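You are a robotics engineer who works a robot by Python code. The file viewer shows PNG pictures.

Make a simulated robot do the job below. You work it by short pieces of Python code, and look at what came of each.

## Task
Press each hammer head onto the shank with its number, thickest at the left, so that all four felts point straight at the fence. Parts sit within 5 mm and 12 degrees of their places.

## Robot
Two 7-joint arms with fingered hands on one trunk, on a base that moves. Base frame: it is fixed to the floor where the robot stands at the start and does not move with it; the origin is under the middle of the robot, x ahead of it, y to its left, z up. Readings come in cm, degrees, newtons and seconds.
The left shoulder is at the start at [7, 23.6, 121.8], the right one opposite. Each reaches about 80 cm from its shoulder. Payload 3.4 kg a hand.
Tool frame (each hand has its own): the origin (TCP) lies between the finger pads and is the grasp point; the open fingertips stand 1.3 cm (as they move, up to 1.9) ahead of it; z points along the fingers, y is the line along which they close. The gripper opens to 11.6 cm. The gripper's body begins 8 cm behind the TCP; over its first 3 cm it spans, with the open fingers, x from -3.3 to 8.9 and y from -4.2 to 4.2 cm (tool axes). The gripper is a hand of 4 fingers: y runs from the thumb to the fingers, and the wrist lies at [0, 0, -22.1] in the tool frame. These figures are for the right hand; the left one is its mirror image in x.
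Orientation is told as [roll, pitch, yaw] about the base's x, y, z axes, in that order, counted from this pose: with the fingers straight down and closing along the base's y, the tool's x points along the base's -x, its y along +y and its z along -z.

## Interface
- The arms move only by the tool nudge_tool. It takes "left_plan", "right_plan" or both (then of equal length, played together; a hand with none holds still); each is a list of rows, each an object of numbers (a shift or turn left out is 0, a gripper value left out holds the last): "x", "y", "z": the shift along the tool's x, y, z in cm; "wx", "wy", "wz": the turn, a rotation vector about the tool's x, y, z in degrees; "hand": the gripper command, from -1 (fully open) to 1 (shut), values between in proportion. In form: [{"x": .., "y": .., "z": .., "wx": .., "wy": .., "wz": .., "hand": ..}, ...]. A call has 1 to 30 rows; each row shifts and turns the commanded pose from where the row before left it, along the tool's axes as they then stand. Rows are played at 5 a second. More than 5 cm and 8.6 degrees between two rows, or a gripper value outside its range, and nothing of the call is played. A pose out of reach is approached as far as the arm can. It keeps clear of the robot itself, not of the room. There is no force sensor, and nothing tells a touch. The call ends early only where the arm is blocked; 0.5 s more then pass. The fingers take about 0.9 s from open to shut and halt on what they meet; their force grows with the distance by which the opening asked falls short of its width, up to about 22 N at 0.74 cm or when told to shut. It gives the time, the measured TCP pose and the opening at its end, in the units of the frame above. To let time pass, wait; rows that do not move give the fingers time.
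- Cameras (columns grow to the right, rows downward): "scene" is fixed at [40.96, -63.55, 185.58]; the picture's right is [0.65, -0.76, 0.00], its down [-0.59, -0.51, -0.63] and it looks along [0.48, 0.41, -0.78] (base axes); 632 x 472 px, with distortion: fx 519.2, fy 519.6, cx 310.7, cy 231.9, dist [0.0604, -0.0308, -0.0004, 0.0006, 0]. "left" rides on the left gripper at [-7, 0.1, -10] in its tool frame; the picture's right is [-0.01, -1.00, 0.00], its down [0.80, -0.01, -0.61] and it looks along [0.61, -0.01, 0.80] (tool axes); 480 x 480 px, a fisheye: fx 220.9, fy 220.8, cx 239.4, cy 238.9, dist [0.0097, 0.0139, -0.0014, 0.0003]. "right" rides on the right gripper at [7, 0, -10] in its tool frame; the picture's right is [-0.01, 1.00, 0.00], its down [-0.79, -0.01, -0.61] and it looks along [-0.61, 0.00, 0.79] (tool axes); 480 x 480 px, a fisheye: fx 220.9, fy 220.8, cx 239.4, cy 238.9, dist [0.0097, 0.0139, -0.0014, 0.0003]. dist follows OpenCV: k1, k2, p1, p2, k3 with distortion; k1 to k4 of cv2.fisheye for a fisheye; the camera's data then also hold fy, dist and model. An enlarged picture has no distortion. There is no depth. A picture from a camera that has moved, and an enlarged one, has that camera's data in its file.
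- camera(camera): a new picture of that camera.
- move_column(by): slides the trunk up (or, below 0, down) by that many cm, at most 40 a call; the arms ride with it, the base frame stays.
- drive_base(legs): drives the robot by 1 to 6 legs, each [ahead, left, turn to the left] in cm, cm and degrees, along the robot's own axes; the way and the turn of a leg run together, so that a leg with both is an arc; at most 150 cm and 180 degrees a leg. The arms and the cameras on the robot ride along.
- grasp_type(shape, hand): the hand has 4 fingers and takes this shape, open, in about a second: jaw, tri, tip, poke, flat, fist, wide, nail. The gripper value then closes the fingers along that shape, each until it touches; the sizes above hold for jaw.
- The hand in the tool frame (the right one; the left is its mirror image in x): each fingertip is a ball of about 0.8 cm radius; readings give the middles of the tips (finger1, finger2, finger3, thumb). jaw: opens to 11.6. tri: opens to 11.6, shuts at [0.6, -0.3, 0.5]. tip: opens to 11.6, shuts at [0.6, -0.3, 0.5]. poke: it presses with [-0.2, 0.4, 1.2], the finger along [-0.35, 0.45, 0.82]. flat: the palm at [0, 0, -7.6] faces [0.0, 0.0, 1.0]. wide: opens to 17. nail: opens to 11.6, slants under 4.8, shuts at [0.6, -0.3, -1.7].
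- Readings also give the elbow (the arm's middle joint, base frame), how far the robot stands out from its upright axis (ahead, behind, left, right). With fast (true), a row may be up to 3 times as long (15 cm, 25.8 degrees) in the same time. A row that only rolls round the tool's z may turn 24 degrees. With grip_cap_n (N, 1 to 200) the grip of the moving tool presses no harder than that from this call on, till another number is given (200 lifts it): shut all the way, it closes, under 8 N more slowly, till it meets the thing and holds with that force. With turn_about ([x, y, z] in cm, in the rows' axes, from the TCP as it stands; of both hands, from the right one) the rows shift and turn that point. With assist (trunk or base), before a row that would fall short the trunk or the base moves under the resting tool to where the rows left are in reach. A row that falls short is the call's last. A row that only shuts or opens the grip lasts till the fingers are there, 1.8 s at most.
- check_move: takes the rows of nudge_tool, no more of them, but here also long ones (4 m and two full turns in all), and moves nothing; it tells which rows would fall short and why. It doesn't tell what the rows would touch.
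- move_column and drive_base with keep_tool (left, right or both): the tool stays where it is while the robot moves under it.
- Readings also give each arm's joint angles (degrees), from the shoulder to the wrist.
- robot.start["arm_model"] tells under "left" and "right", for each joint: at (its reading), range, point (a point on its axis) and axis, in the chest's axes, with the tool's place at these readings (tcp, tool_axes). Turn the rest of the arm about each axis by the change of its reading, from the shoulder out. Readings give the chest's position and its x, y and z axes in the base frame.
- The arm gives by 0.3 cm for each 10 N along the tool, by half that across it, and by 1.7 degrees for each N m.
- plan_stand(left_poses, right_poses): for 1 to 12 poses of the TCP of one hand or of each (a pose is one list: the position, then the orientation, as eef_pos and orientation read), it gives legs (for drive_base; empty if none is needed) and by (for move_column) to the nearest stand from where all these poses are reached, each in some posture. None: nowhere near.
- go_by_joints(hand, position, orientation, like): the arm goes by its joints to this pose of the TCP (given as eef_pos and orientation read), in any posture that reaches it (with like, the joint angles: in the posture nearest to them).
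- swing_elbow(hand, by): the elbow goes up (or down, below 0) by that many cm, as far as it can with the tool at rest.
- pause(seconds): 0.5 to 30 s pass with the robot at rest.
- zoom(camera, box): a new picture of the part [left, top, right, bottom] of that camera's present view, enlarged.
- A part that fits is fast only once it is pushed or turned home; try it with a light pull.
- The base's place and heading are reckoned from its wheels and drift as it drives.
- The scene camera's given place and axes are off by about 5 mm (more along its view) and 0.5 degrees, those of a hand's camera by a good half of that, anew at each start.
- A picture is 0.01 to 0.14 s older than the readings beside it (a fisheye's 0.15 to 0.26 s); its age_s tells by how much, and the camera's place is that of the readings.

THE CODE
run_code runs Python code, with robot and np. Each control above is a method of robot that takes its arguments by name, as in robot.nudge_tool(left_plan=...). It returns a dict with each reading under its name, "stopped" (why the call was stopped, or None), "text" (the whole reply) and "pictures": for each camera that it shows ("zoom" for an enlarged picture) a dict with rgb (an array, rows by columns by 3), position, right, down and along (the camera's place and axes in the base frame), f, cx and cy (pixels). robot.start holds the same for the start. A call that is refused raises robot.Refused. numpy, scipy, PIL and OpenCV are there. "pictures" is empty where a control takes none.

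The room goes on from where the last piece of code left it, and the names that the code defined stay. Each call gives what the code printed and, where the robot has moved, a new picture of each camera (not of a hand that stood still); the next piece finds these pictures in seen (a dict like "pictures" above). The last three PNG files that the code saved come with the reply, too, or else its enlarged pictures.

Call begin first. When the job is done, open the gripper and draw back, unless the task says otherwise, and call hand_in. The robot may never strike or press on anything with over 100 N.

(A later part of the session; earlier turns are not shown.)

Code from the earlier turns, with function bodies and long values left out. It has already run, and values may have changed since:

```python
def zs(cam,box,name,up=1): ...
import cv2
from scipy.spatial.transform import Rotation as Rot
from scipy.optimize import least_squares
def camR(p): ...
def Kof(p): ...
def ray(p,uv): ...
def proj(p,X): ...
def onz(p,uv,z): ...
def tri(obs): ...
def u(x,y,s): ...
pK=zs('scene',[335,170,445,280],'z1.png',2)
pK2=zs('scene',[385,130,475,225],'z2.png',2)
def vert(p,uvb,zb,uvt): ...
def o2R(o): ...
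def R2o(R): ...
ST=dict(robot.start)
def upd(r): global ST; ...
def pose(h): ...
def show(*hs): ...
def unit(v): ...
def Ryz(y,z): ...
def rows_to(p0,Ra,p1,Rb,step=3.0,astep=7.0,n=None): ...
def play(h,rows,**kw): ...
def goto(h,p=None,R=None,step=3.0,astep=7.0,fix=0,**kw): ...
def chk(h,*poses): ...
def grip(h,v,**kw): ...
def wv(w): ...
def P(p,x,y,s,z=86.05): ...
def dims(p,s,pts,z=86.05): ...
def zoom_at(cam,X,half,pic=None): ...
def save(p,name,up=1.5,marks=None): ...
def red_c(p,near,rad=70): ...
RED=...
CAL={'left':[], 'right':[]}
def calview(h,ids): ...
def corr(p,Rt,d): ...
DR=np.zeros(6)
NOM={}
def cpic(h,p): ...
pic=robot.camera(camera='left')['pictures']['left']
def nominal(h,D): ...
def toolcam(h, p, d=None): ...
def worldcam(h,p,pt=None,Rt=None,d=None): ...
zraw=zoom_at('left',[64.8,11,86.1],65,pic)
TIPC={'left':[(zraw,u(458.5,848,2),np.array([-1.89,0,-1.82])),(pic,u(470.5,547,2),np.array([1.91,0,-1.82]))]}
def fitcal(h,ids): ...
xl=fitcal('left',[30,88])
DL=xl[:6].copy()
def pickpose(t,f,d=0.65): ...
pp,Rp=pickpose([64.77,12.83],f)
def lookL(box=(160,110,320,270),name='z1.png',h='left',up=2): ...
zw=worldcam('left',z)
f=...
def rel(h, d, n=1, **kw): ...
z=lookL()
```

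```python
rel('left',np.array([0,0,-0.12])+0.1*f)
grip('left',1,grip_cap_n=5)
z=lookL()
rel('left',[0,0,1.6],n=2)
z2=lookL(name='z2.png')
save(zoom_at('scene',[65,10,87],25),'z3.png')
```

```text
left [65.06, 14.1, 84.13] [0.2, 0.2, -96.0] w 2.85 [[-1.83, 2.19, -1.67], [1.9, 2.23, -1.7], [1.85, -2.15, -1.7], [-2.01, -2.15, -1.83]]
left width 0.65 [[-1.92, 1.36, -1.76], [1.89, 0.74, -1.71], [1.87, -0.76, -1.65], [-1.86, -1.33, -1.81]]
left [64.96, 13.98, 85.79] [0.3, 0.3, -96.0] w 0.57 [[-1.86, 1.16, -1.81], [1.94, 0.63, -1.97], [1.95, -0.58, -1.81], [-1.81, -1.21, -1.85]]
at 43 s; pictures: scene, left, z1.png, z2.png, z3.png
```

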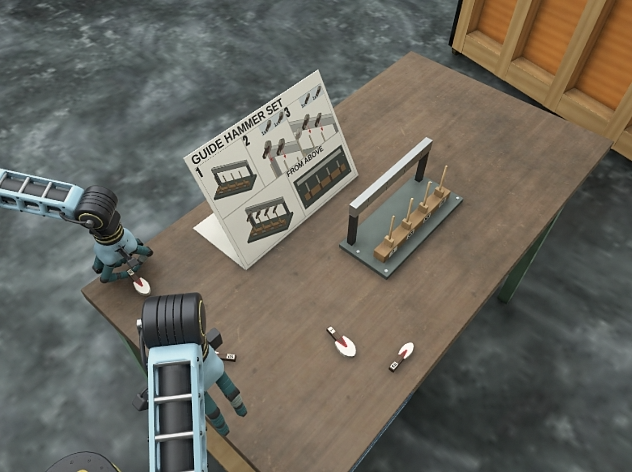

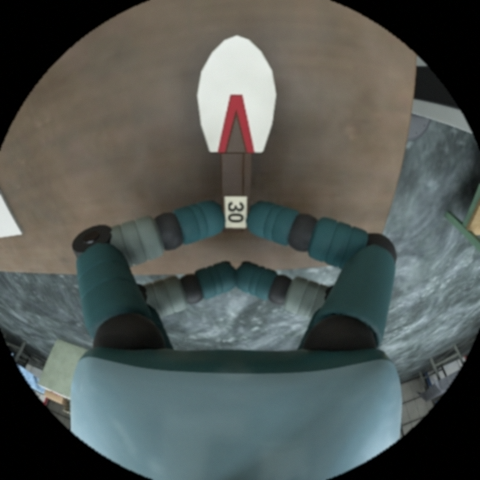

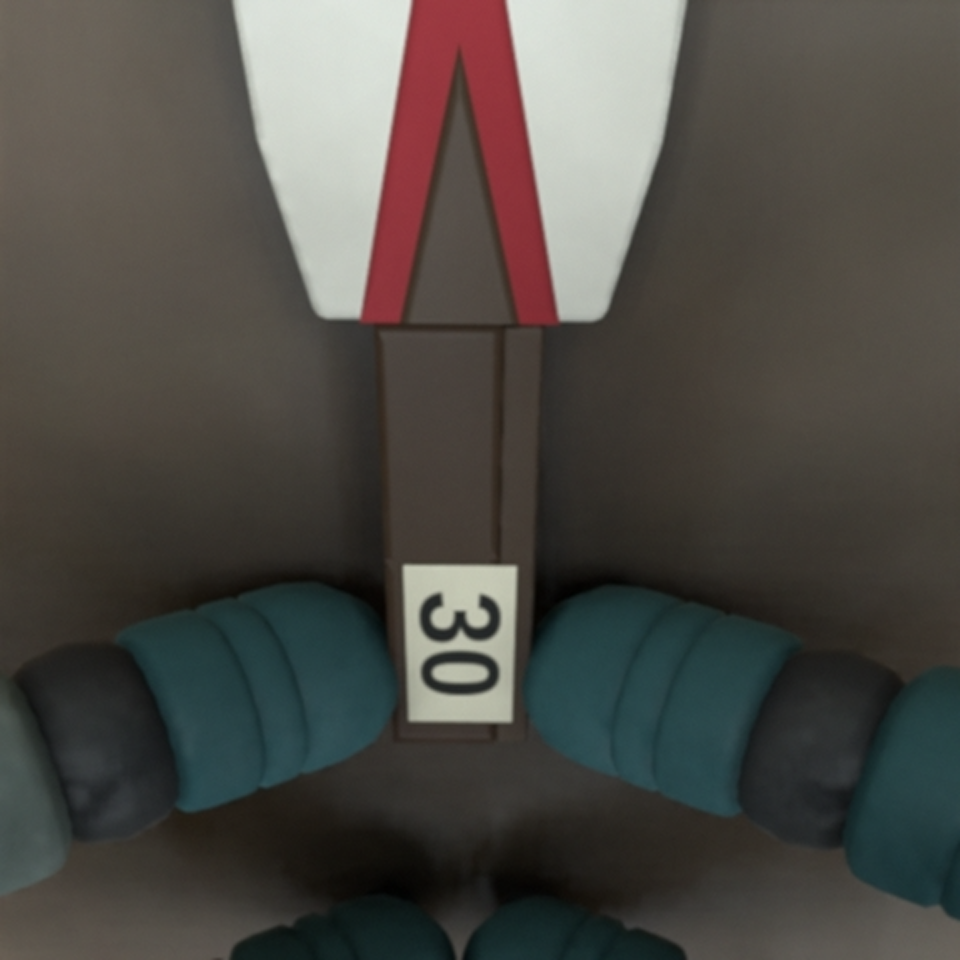

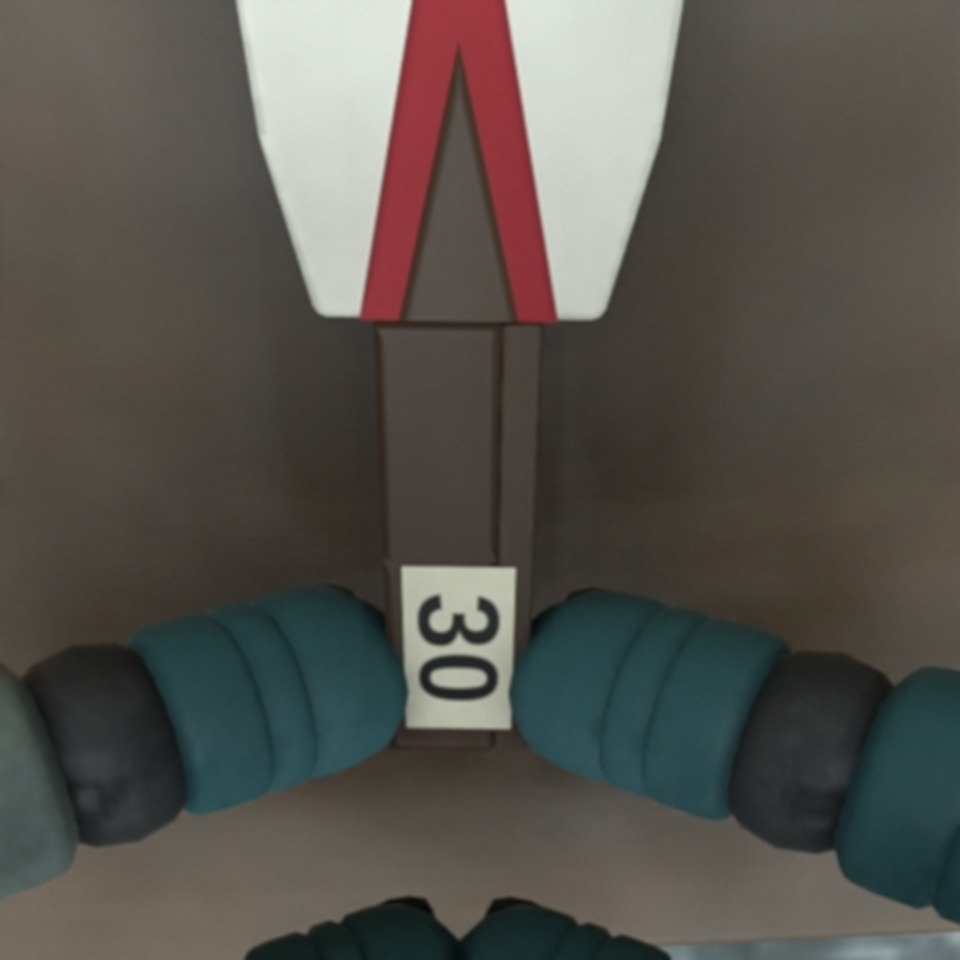

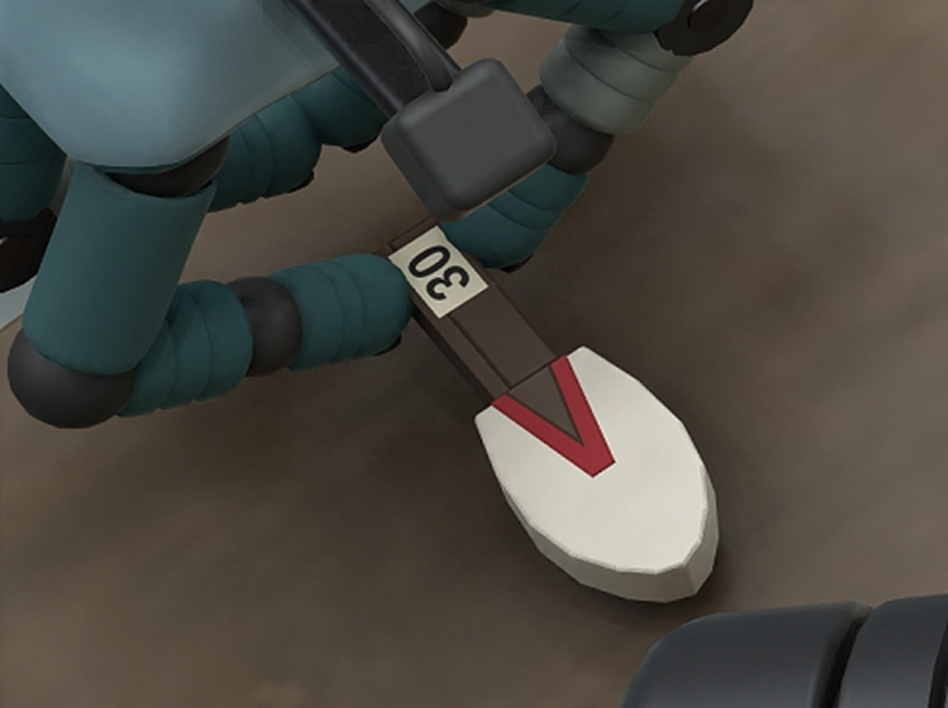

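```python
rel('left',[0,0,3],n=3)
z=lookL((150,20,330,250),'z1.png',1.5)
upd(robot.pause(seconds=5))
z2=lookL((150,20,330,250),'z2.png',1.5)
print(ST['left_fingertips'])
pR=robot.camera(camera='right')['pictures']['right']
save(zoom_at('scene',[65,10,90],25),'z3.png')
```

```text
left [65.06, 14.16, 88.71] [0.2, 0.3, -96.0] w 0.53 [[-1.86, 1.16, -1.81], [1.94, 0.63, -1.97], [1.95, -0.58, -1.81], [-1.95, -1.04, -1.76]]
Traceback (most recent call last):
  File "code19", line 3, in <module>
    z=lookL((150,20,330,250),'z1.png',1.5)
  File "code16", line 7, in lookL
    z=robot.zoom(camera=h,box=list(box))['pictures']['zoom']; save(z,name,up); return z
      ~~~~~~~~~~^^^^^^^^^^^^^^^^^^^^^^^^
Refused: no such camera
at 44 s; pictures: scene, left
```

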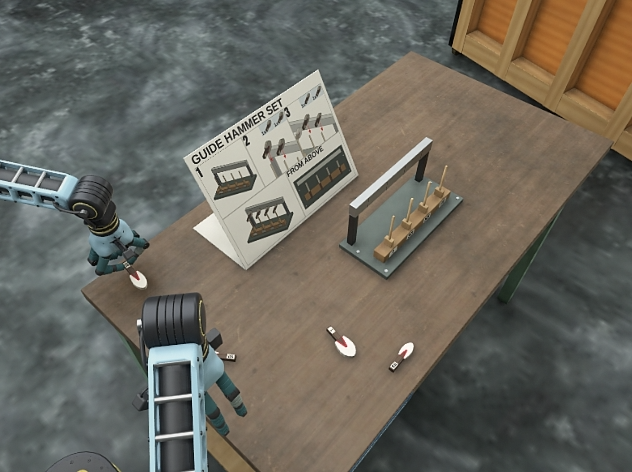

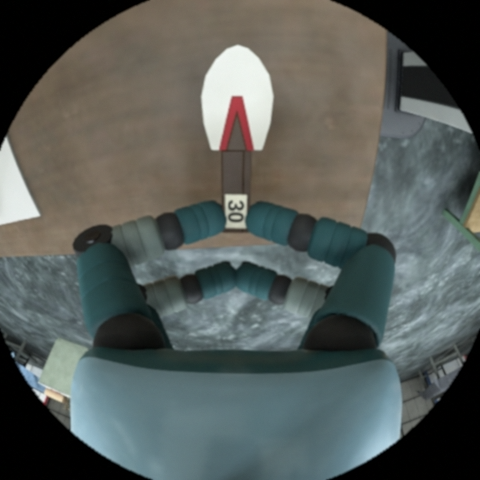

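```python
def look(h,box,name,up=2):
    z=robot.zoom(camera=h,box=list(box))['pictures']['zoom']; save(z,name,up); return z
def feltstat(h='left'):
    im=robot.camera(camera=h)['pictures'][h]['rgb'].astype(int)
    m=(im.min(2)>170); m[170:]=0; m[:,:170]=0; m[:,310:]=0
    yy,xx=np.nonzero(m); print('felt',m.sum(),yy.min(),yy.max(),xx.min(),xx.max(),ST['clock'])
feltstat()
z=look('left',(130,30,350,250),'z1.png',1.5)
upd(robot.pause(seconds=1)); feltstat()
upd(robot.pause(seconds=2)); feltstat()
z2=look('left',(130,30,350,250),'z2.png',1.5)
print(ST['left_fingertips'])
save(zoom_at('scene',[65,10,89],25),'z3.png')
```

```text
felt 4756 45 149 202 272 43.9
felt 4861 45 149 201 272 44.9
felt 4812 45 149 199 270 46.9
[[-1.98, 1.1, -1.77], [1.94, 0.63, -1.97], [1.95, -0.58, -1.81], [-1.85, -1.25, -1.72]]
at 47 s; pictures: scene, z1.png, z2.png, z3.png
```

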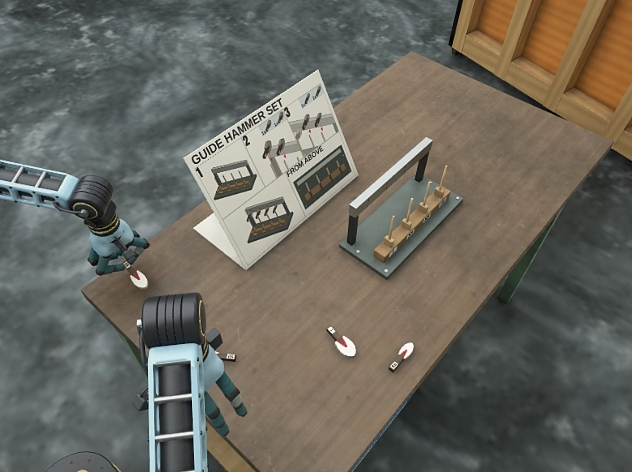

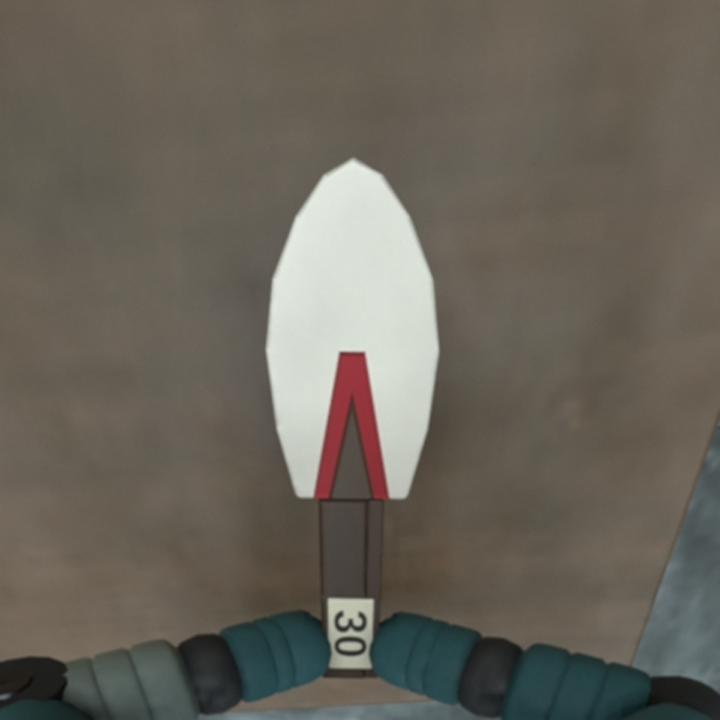

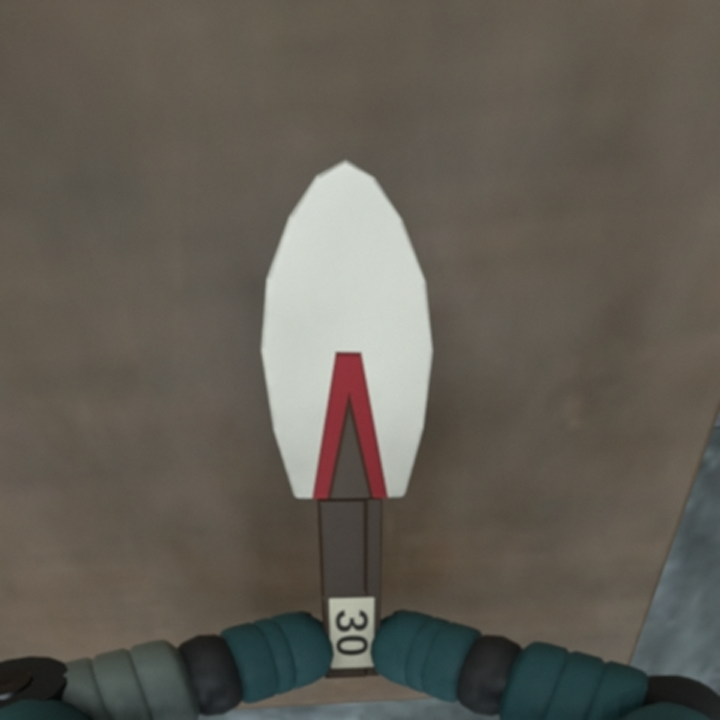

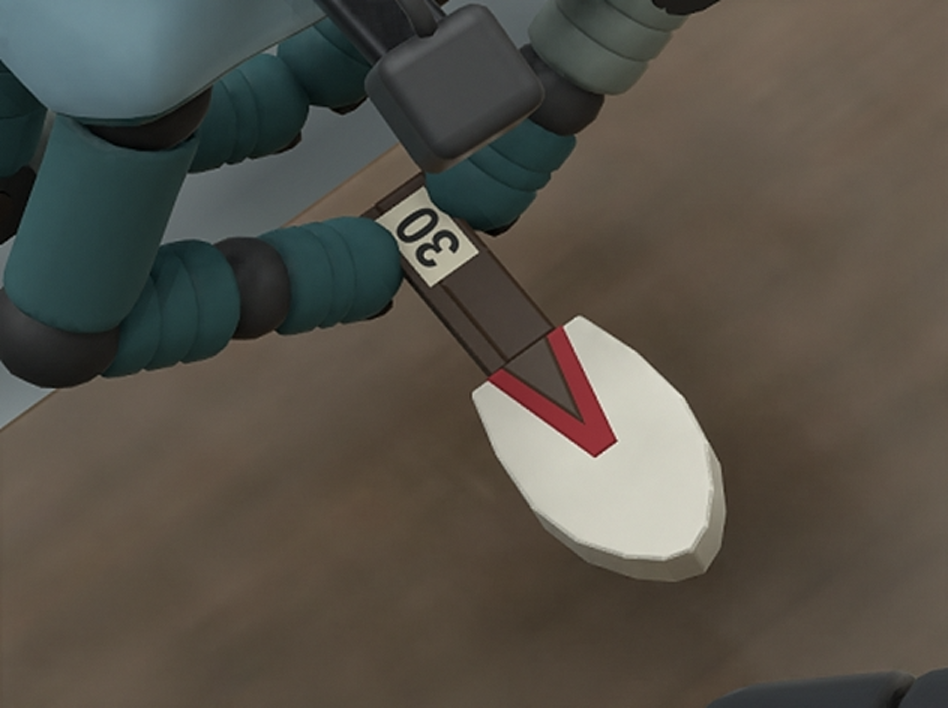

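```python
pR=robot.camera(camera='right')['pictures']['right']
save(pR,'z1.png',2)
for uv in [(68,262),(22,140),(48,128),(42,85),(258,60),(310,77),(366,60)]:
    print(uv,onz(pR,uv,0),onz(pR,uv,25))
p=zs('scene',[340,170,632,472],'z2.png',1.5)
```

```text
(68, 262) [ 160.78 -187.7     0.  ] [ 136.31 -153.72   25.  ]
(22, 140) [  48.2  -179.85    0.  ] [  47.92 -147.56   25.  ]
(48, 128) [  46.85 -149.71   -0.  ] [  46.86 -123.9    25.  ]
(42, 85) [  18.87 -147.2     0.  ] [  24.89 -121.92   25.  ]
(258, 60) [ 29.12 -20.54   0.  ] [ 32.94 -22.48  25.  ]
(310, 77) [35.8   5.27  0.  ] [38.18 -2.21 25.  ]
(366, 60) [20.79 35.55  0.  ] [26.39 21.56 25.  ]
at 47 s; pictures: z1.png, z2.png
```

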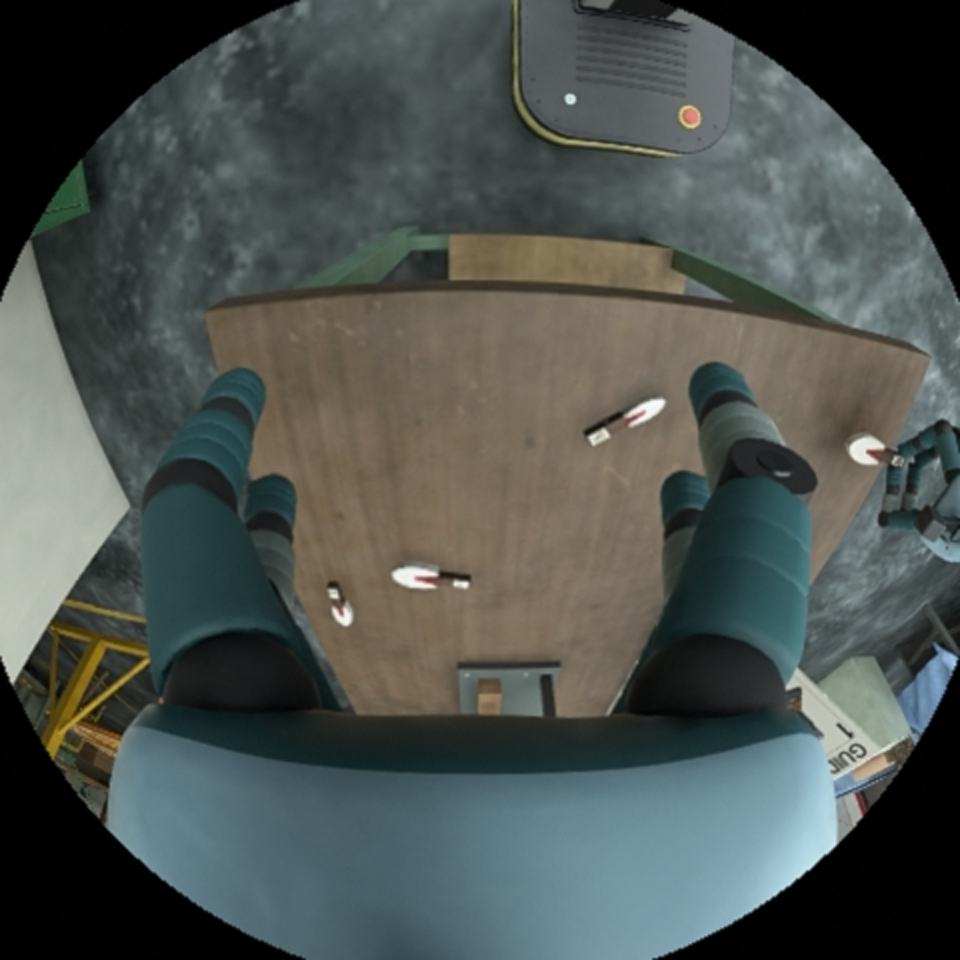

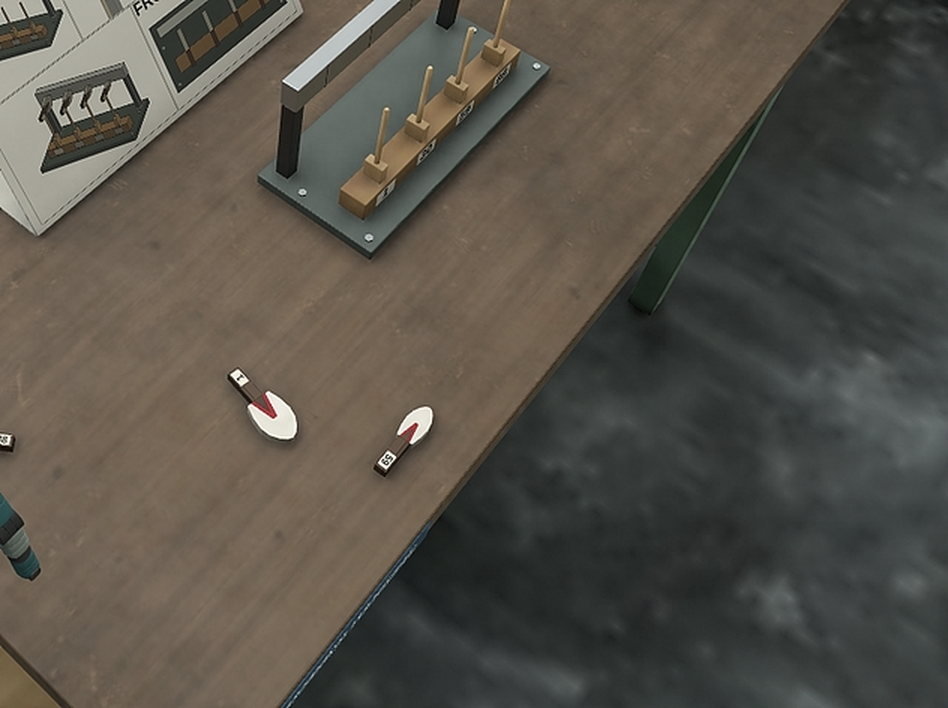

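```python
r=upd(robot.drive_base(legs=[[3,-52,0]])); show(); print(ST['robot x, y, heading']); feltstat()
pt,Rt=pose('left')
pp,Rp=pickpose([70,-46],[0,1])
chk('left',(np.array([68,-42,89]),o2R([0,0,0])),(pp+[0,0,89],Rp),(pp+[0,0,84.3],Rp))
```

```text
left [68.14, -37.81, 88.72] [0.1, 0.3, -95.4] w 0.48 q [80.7, 33.6, -96.3, 86.8, -97.7, 78.2, -131.7] elb [47.73, -15.67, 117.45]
right [57.26, -81.53, 106.38] [0.1, 0.1, 0.7] w 11.57 q [52.8, 65.6, -34.5, 120.7, -92.5, 115.0, 137.3] elb [36.57, -99.9, 115.95]
[17.11, -52.11, 0.7]
felt 4455 47 148 201 270 50.5
every row is in reach
left fingertips at the last pose, as now bent (base frame): [[68.7, -45.3, 86.0], [69.2, -49.1, 86.2], [70.5, -49.1, 86.2], [71.0, -45.3, 86.1]]
at 51 s; pictures: scene, right, left
```

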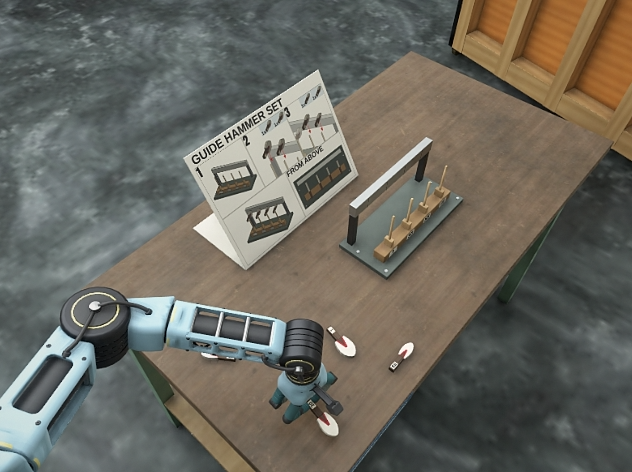

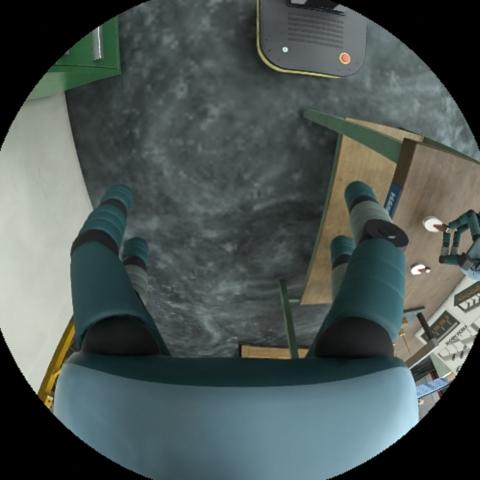

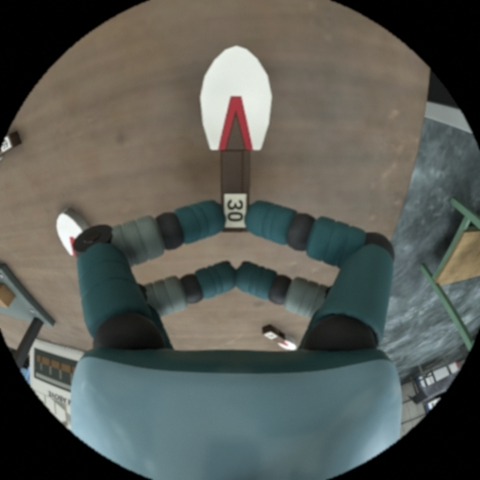

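```python
pp,Rp=pickpose([70,-44],[0,1])
goto('left',[68,-42,89],o2R([0,0,0])); goto('left',pp+[0,0,89],Rp); feltstat()
goto('left',pp+[0,0,86],Rp,step=1); goto('left',pp+[0,0,84.35],Rp,step=0.4); feltstat()
z=look('left',(130,30,350,250),'z1.png',1.5)
grip('left',wv(2.8))
rel('left',[0,0,8],n=4)
z=look('left',(130,30,350,250),'z2.png',1.5)
show('left')
```

```text
left at [ 67.88 -41.9   88.98] err [-0.12  0.1  -0.02] ang 0.17
left at [ 70.06 -45.48  89.04] err [ 0.06 -0.23  0.04] ang 0.14
felt 4484 49 148 201 270 56.9
left at [ 70.04 -45.08  85.98] err [ 0.04  0.17 -0.02] ang 0.3
left at [ 69.95 -45.17  84.21] err [-0.05  0.08 -0.14] ang 0.33
felt 6009 35 151 197 275 59.7
left width 2.78 [[-1.95, 2.23, -1.68], [1.91, 2.11, -1.64], [1.92, -2.05, -1.77], [-1.82, -2.26, -1.69]]
left [69.94, -45.24, 92.35] [-0.2, 0.0, 90.3] w 2.83 [[-1.95, 2.23, -1.68], [1.87, 2.26, -1.7], [1.88, -2.17, -1.89], [-1.82, -2.26, -1.69]]
left [69.94, -45.24, 92.35] [-0.2, 0.0, 90.3] w 2.83 q [77.4, 19.7, -84.7, 76.0, -101.9, 87.9, 55.6] elb [50.26, -21.76, 116.19]
at 62 s; pictures: scene, left, z1.png, z2.png
```

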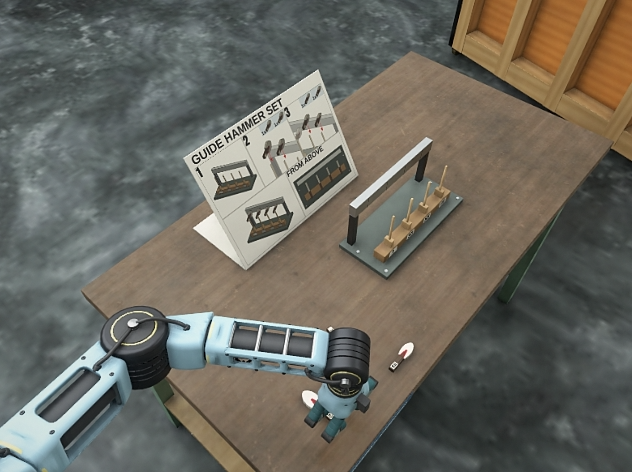

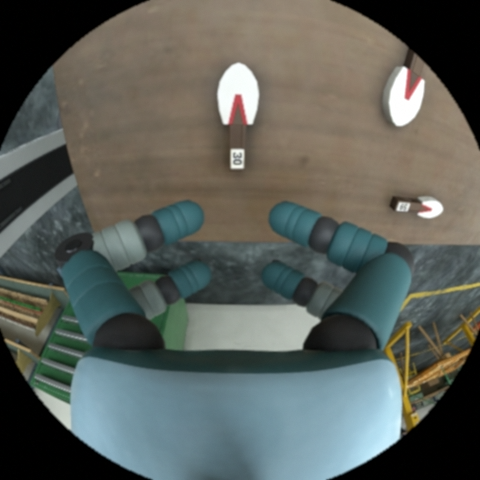

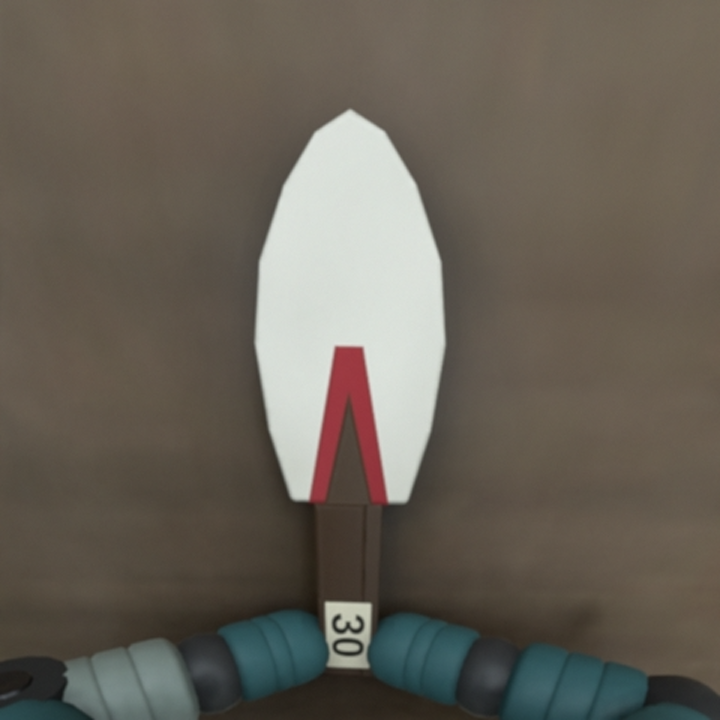

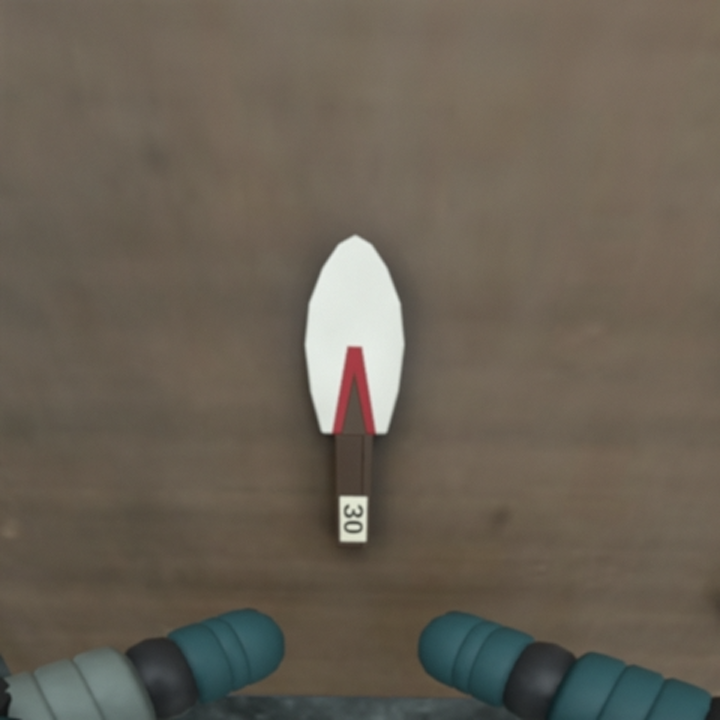

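```python
goto('left',[66,-42,104],o2R([0,0,0]))
goto('left',[58,-30,105],o2R([0,0,0]))
r=upd(robot.move_column(by=6))
print(r['text'])
r=upd(robot.drive_base(legs=[[0,-47,0],[90,0,-0.7]])); print(ST['robot x, y, heading'])
r=upd(robot.drive_base(legs=[[0,0,90]])); print(r['text'])
```

```text
left at [ 66.08 -41.93 104.02] err [0.08 0.07 0.02] ang 0.14
left at [ 57.79 -30.05 104.88] err [-0.21 -0.05 -0.12] ang 0.14
clock: 68.3
left_eef_pos: [57.78, -29.97, 110.97]
left_orientation: [0.1, 0.0, 0.1]
left_width: 2.83
left_shape: nail
left_fingertips: [[-1.95, 2.23, -1.68], [1.87, 2.26, -1.7], [1.88, -2.17, -1.89], [-1.82, -2.26, -1.69]]
left_joint angles: [89.2, 60.9, -78.5, 119.8, -85.1, 99.5, -31.2]
left_elbow: [39.46, -6.21, 127.62]
right_eef_pos: [57.26, -81.4, 112.34]
right_orientation: [0.1, 0.1, 0.7]
right_width: 11.57
right_shape: jaw
right_fingertips: [[1.84, 6.66, 0.55], [-1.86, 6.62, 0.53], [-1.86, -6.64, 0.49], [1.86, -6.65, 0.47]]
right_joint angles: [53.8, 65.7, -35.4, 120.5, -92.1, 114.9, 137.4]
right_elbow: [36.38, -99.75, 122.05]
trunk travel left (down, up): [-78.4, 15.6]
robot x, y, heading: [17.11, -52.12, 0.7]
stands out: [50.3, 26.3, 52.8, 55.4]
chest position: [17.6, -52.37, 127.67]
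chest axes: [[0.9999, 0.0118, -0.0021], [-0.0118, 0.9999, 0.0002], [0.0021, -0.0002, 1.0]]
[109.13, -98.02, 1.4]
clock: 80.4
left_eef_pos: [85.02, -58.09, 110.91]
left_orientation: [0.1, -0.1, 92.0]
left_width: 2.83
left_shape: nail
left_fingertips: [[-1.95, 2.23, -1.68], [1.87, 2.26, -1.7], [1.88, -2.17, -1.89], [-1.82, -2.26, -1.69]]
left_joint angles: [89.2, 60.9, -78.5, 119.7, -85.1, 99.6, -31.3]
left_elbow: [61.81, -77.21, 127.73]
right_eef_pos: [136.54, -57.0, 112.33]
right_orientation: [0.1, 0.2, 92.6]
right_width: 11.57
right_shape: jaw
right_fingertips: [[1.84, 6.66, 0.55], [-1.86, 6.62, 0.53], [-1.86, -6.64, 0.49], [1.86, -6.65, 0.47]]
right_joint angles: [53.9, 65.6, -35.3, 120.4, -92.0, 115.1, 137.5]
right_elbow: [155.58, -77.14, 121.72]
trunk travel left (down, up): [-78.2, 15.8]
robot x, y, heading: [108.61, -97.71, 92.4]
stands out: [50.4, 26.3, 52.9, 55.4]
chest position: [108.71, -97.73, 127.54]
chest axes: [[-0.0451, 0.999, -0.0024], [-0.999, -0.0451, -0.0003], [-0.0004, 0.0024, 1.0]]
at 80 s; pictures: scene, right, left
```

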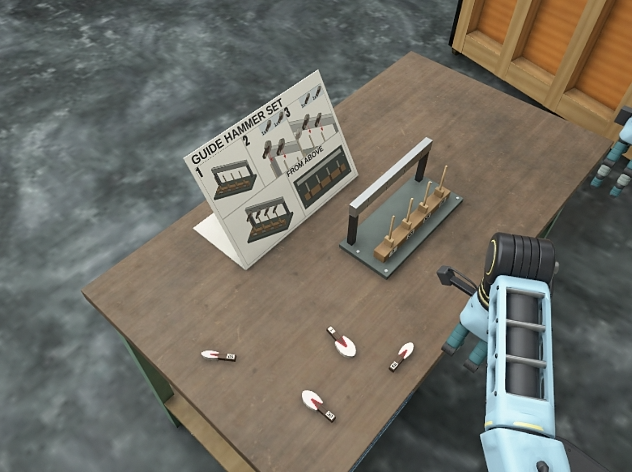

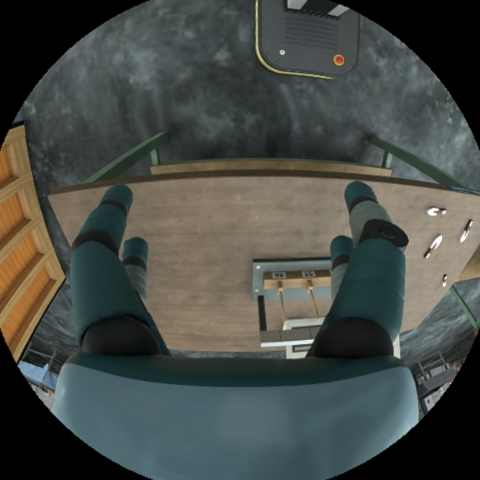

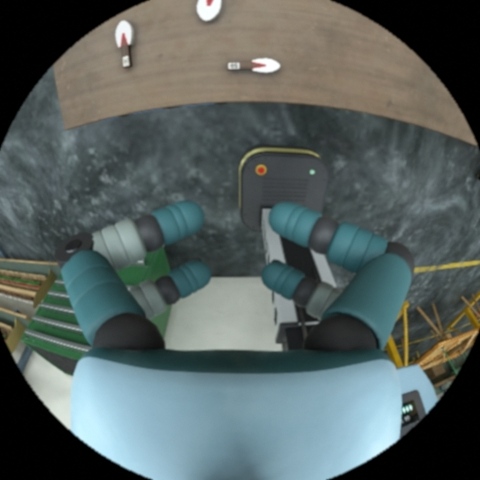

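```python
pl=worldcam('left',seen['left'])
print('59 label',onz(pl,(234,66),86.1),'(86.6,-46.7)'); print('table corner',onz(pl,(65,128),85.1))
pr=seen['right']
print('rack corners',onz(pr,(253,263),86.2),'(135.9,-34)', 'table corner',onz(pr,(47,193),85.1),'(181.2,-54.9)')
print('legs',onz(pr,(166,133),0),onz(pr,(371,135),0))
```

```text
59 label [ 83.65 -46.76  86.1 ] (86.6,-46.7)
table corner [ 51.71 -53.98  85.1 ]
rack corners [132.4  -29.85  86.2 ] (135.9,-34) table corner [181.57 -47.55  85.1 ] (181.2,-54.9)
legs [176.77 -43.22   0.  ] [ 58.15 -51.55   0.  ]
at 80 s; pictures: none, as the robot has not moved
```

```python
r=upd(robot.drive_base(legs=[[19,0,0]])); print(r['text'])
```

```text
clock: 82.6
left_eef_pos: [84.1, -39.2, 110.86]
left_orientation: [0.1, 0.0, 92.2]
left_width: 2.83
left_shape: nail
left_fingertips: [[-1.95, 2.23, -1.68], [1.87, 2.26, -1.7], [1.88, -2.17, -1.89], [-1.82, -2.26, -1.69]]
left_joint angles: [89.2, 60.8, -78.5, 119.6, -85.1, 99.6, -31.4]
left_elbow: [60.57, -58.73, 128.02]
right_eef_pos: [135.52, -37.88, 112.39]
right_orientation: [0.1, 0.3, 92.7]
right_width: 11.57
right_shape: jaw
right_fingertips: [[1.84, 6.66, 0.55], [-1.86, 6.62, 0.53], [-1.86, -6.64, 0.49], [1.86, -6.65, 0.47]]
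right_joint angles: [54.0, 65.5, -35.4, 120.3, -92.1, 115.1, 137.4]
right_elbow: [154.99, -58.4, 121.72]
trunk travel left (down, up): [-78.2, 15.8]
robot x, y, heading: [108.25, -79.26, 92.7]
stands out: [50.6, 26.3, 52.8, 55.4]
chest position: [107.96, -78.58, 127.48]
chest axes: [[-0.0469, 0.9989, -0.004], [-0.9989, -0.0469, 0.0002], [0.0, 0.004, 1.0]]
at 83 s; pictures: scene, right, left
```

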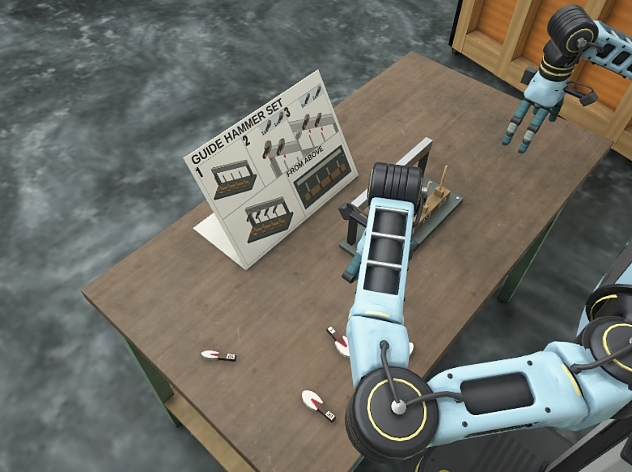

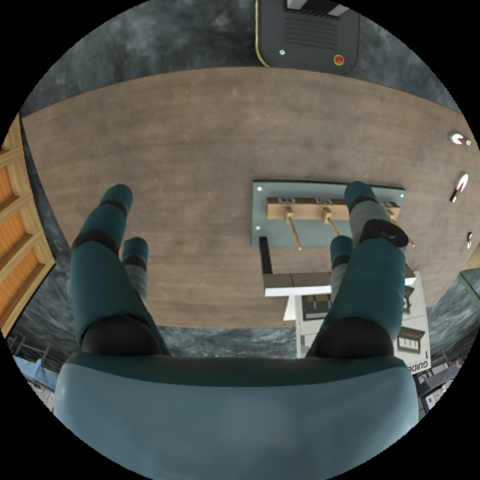

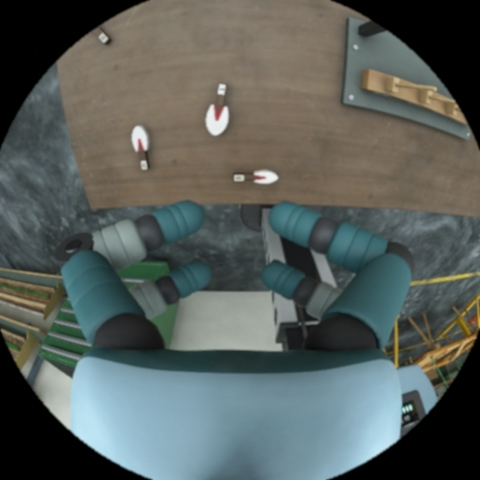

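```python
BT=np.array([onz(pK,u(358,697,2),86.45),onz(pK,u(599,862,2),86.45),onz(pK2,u(905,674,2),86.45),onz(pK2,u(640,521,2),86.45)])
print(BT)
pl=worldcam('left',seen['left']); pr=seen['right']
BW=np.array([onz(pl,(355,47),86.5),onz(pl,(351,97),86.5),onz(pr,(260,188),86.5),onz(pr,(259,230),86.5)])
print(BW, onz(pl,(466,134),86.5))
def rigid2(A,B):
    a=A[:,:2]-A[:,:2].mean(0); b=B[:,:2]-B[:,:2].mean(0)
    th=np.arctan2((a[:,0]*b[:,1]-a[:,1]*b[:,0]).sum(),(a*b).sum()); R=Rot.from_rotvec([0,0,th]).as_matrix()
    t=B.mean(0)-R@A.mean(0); print('rot',np.degrees(th),'res',(A@R.T+t-B).round(2).tolist()); return R,t
RW,tW=rigid2(BT,BW)
SHT=np.array([[109.67,-28.77,98.38],[116.69,-28.92,98.38],[123.72,-29.09,98.38],[130.74,-29.26,98.38]])
SH=SHT@RW.T+tW; print(SH)
HD=92.5
def ro(r,p,y): # orientation relative to the robot heading
    return Rot.from_euler('z',HD,degrees=True).as_matrix()@o2R([r,p,y])
chk('right',([124,-32,106],ro(0,0,0)),([112,-30,106],ro(0,0,0)),([112,-35,104],ro(0,0,90)),([118,-36,104],ro(0,0,150)))
```

```text
[[104.51 -23.88  86.45]
 [104.32 -32.17  86.45]
 [134.84 -32.87  86.45]
 [135.08 -24.67  86.45]]
[[100.48 -21.82  86.5 ]
 [100.98 -30.04  86.5 ]
 [131.65 -29.07  86.5 ]
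 [131.05 -20.05  86.5 ]] [130.75 -28.64  86.5 ]
rot 4.050343619930357 res [[0.11, 0.01, 0.0], [-0.01, -0.05, 0.0], [-0.17, 0.43, 0.0], [0.08, -0.39, 0.0]]
[[106.07 -26.33  98.43]
 [113.08 -25.98  98.43]
 [120.11 -25.65  98.43]
 [127.12 -25.33  98.43]]
every row is in reach
right fingertips at the last pose, as now bent (base frame): [[124.8, -37.5, 103.4], [123.1, -40.9, 103.4], [111.4, -34.8, 103.4], [113.1, -31.4, 103.6]]
at 83 s; pictures: scene
```

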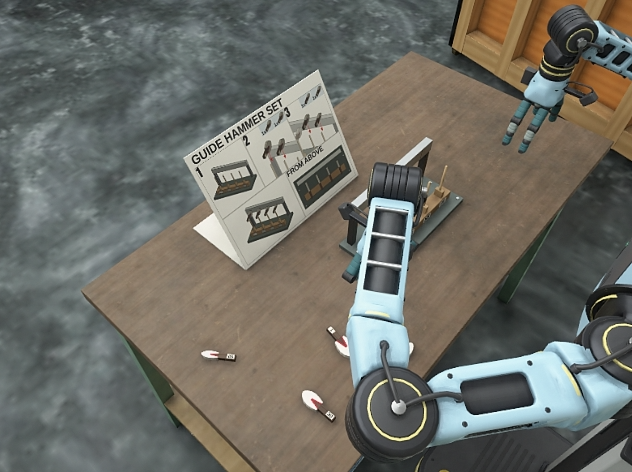

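```python
BW=BT@RW.T+tW
def blob(p,near,X):
    g=p['rgb'].astype(float).min(2); r=0.45*p['f']/max(1e-3,(X-p['position'])@p['along'])
    yy,xx=np.mgrid[:g.shape[0],:g.shape[1]]; win=np.hypot(xx-near[0],yy-near[1])<3.0*r
    if win.sum()<50: return None
    med=np.median(g[win]); mx=np.percentile(g[win],99)
    if mx-med<35: return None
    m=((g>med+0.55*(mx-med))).astype(np.uint8); n,lab,st,cen=cv2.connectedComponentsWithStats(m)
    best=None
    for k in range(1,n):
        if 0.25*np.pi*r*r<st[k,4]<2.2*np.pi*r*r and np.hypot(*(cen[k]-near))<2.6*r:
            if best is None or np.hypot(*(cen[k]-near))<np.hypot(*(best-near)): best=cen[k]
    return best
for i in range(4): RED['b%d'%i]=BW[i]
def calbolts(h):
    pic=robot.camera(camera=h)['pictures'][h]; pt,Rt=pose(h); tiles=[]
    for i in range(4):
        X=RED['b%d'%i]; c=proj(pic,X)
        if np.hypot(c[0]-240,c[1]-240)>175 or c[1]>340: continue
        z=zoom_at(h,X,40,pic); uv=blob(z,proj(z,X),X)
        if uv is not None:
            CAL[h].append(dict(i='b%d'%i,p=z,uv=uv,pt=pt,Rt=Rt,bolt=True)); print('  ',i,uv-proj(z,X),round(z['f']))
goto('left',[80,-42,108],ro(0,0,0))
for p,o in [([128,-26,106],(0,0,0)),([116,-26,105],(0,0,0)),([106,-27,105],(0,0,0)),([132,-30,104],(0,0,90)),([135,-34,98],(0,0,50)),([128,-37,104],(0,0,150)),([130,-36,103],(25,0,120)),([124,-34,104],(0,-20,20))]:
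    r=goto('right',p,ro(*o))
    if r['stopped']: break
    calbolts('right')
show()
```

```text
left at [ 80.06 -42.34 108.15] err [ 0.06 -0.34  0.15] ang 0.32
right at [128.07 -25.94 106.03] err [0.07 0.06 0.03] ang 0.36
   0 [ 17.89 -11.43] 665
   2 [ -5.66 -24.67] 955
   3 [ -2.51 -15.34] 1192
right at [116.11 -26.01 105.08] err [ 0.11 -0.01  0.08] ang 0.54
   0 [ 13.55 -20.66] 931
   1 [ 14.12 -30.43] 739
   2 [-21.26 -23.64] 749
   3 [-15.97 -13.51] 944
right at [106.1  -26.99 104.82] err [ 0.1   0.01 -0.18] ang 0.32
   0 [ -6.79 -17.54] 1170
   1 [ -7.45 -27.21] 911
   3 [-22.08  -6.64] 697
right at [131.91 -30.03 103.98] err [-0.09 -0.03 -0.02] ang 0.14
   0 [12.77  4.29] 1133
   1 [17.77  3.67] 1182
   2 [ 16.4  -22.09] 1093
   3 [  2.98 -15.77] 987
right at [135.11 -34.13  98.03] err [ 0.11 -0.13  0.03] ang 0.17
   0 [20.39  0.37] 967
   2 [ 12.51 -27.95] 1268
   3 [  5.57 -14.44] 1182
right at [127.71 -36.82 103.94] err [-0.29  0.18 -0.06] ang 0.52
   1 [ 6.02 15.02] 668
   2 [7.27 3.97] 720
right at [130.24 -36.12 103.04] err [ 0.24 -0.12  0.04] ang 0.71
   2 [11.53 -8.33] 714
right at [123.8  -33.85 104.28] err [-0.2   0.15  0.28] ang 0.57
   2 [-13.12 -20.97] 809
   3 [-13.81  -8.34] 1007
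left [80.01, -42.41, 108.09] [0.1, 0.0, 92.5] w 2.83 q [86.4, 72.8, -80.3, 126.8, -87.2, 95.6, -36.0] elb [58.24, -63.81, 126.84]
right [123.8, -33.85, 104.28] [-0.1, -20.5, 112.8] w 11.57 q [84.2, 64.2, -88.6, 129.1, -109.4, 74.3, 137.1] elb [153.74, -55.72, 125.73]
at 104 s; pictures: scene, right, left, 176_zoom.png, 177_zoom.png, 178_zoom.png
```

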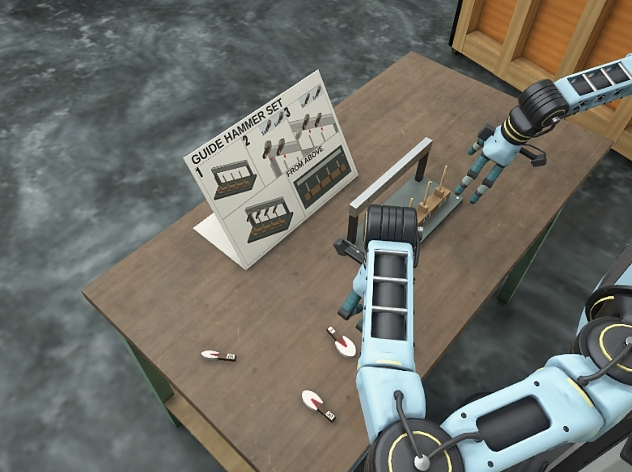

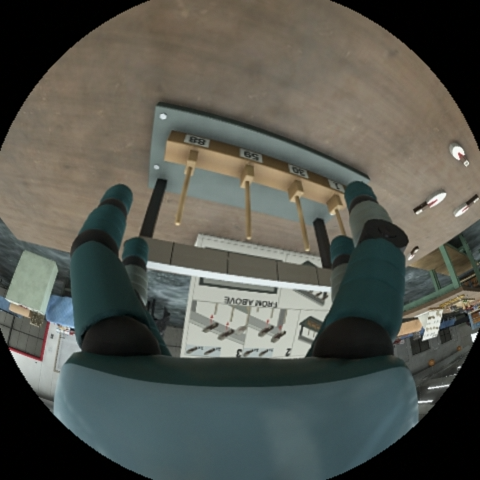

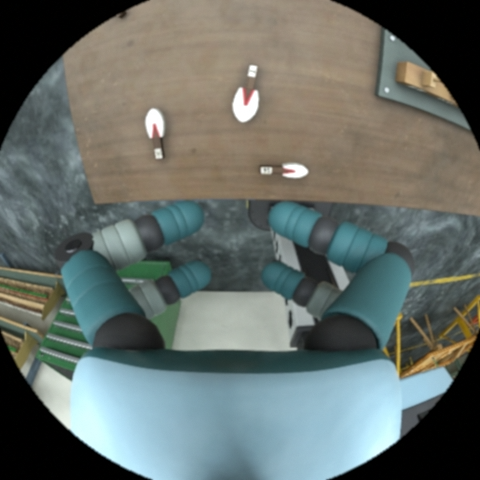

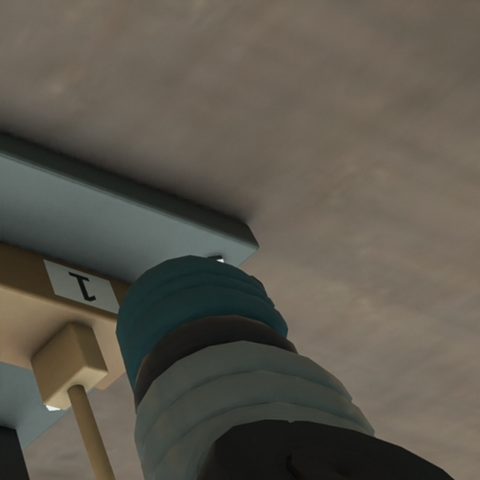

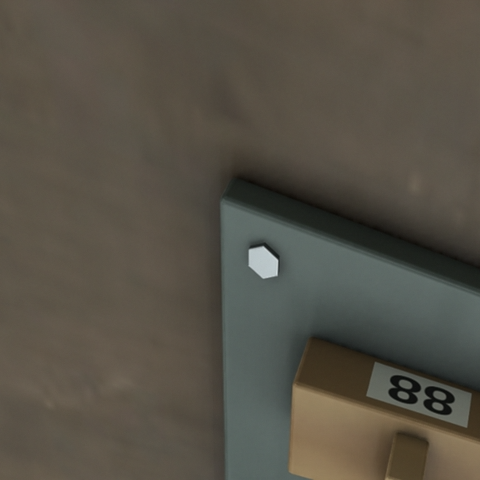

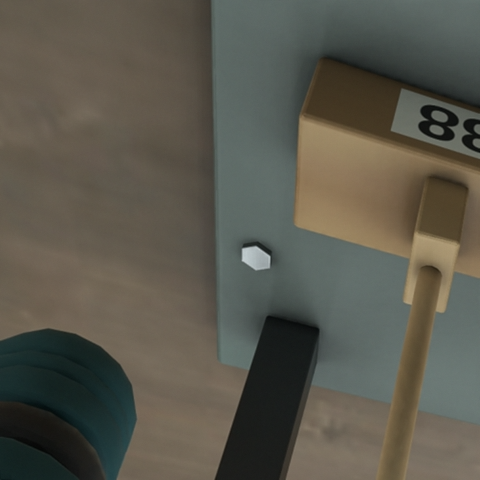

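```python
goto('right',[120,-27,106],ro(0,0,0))
grip('right',wv(2.0))
zt=look('right',(170,160,310,300),'z1.png',2)
calbolts('right')
pic=robot.camera(camera='right')['pictures']['right']
zs1=zoom_at('right',[116.6,-25.7,95],80,pic); save(zs1,'z2.png',2); ptz,Rtz=pose('right')
```

```text
right at [120.06 -27.03 105.92] err [ 0.06 -0.03 -0.08] ang 0.5
right width 1.73 [[1.96, 1.54, 0.34], [-1.83, 1.52, 0.39], [-1.9, -1.53, 0.37], [1.9, -1.62, 0.36]]
   0 [ 10.87 -19.  ] 857
   1 [ 11.31 -25.38] 671
   2 [-19.59 -26.4 ] 874
   3 [-15.63  -3.72] 1078
at 108 s; pictures: scene, right, z1.png, z2.png
```

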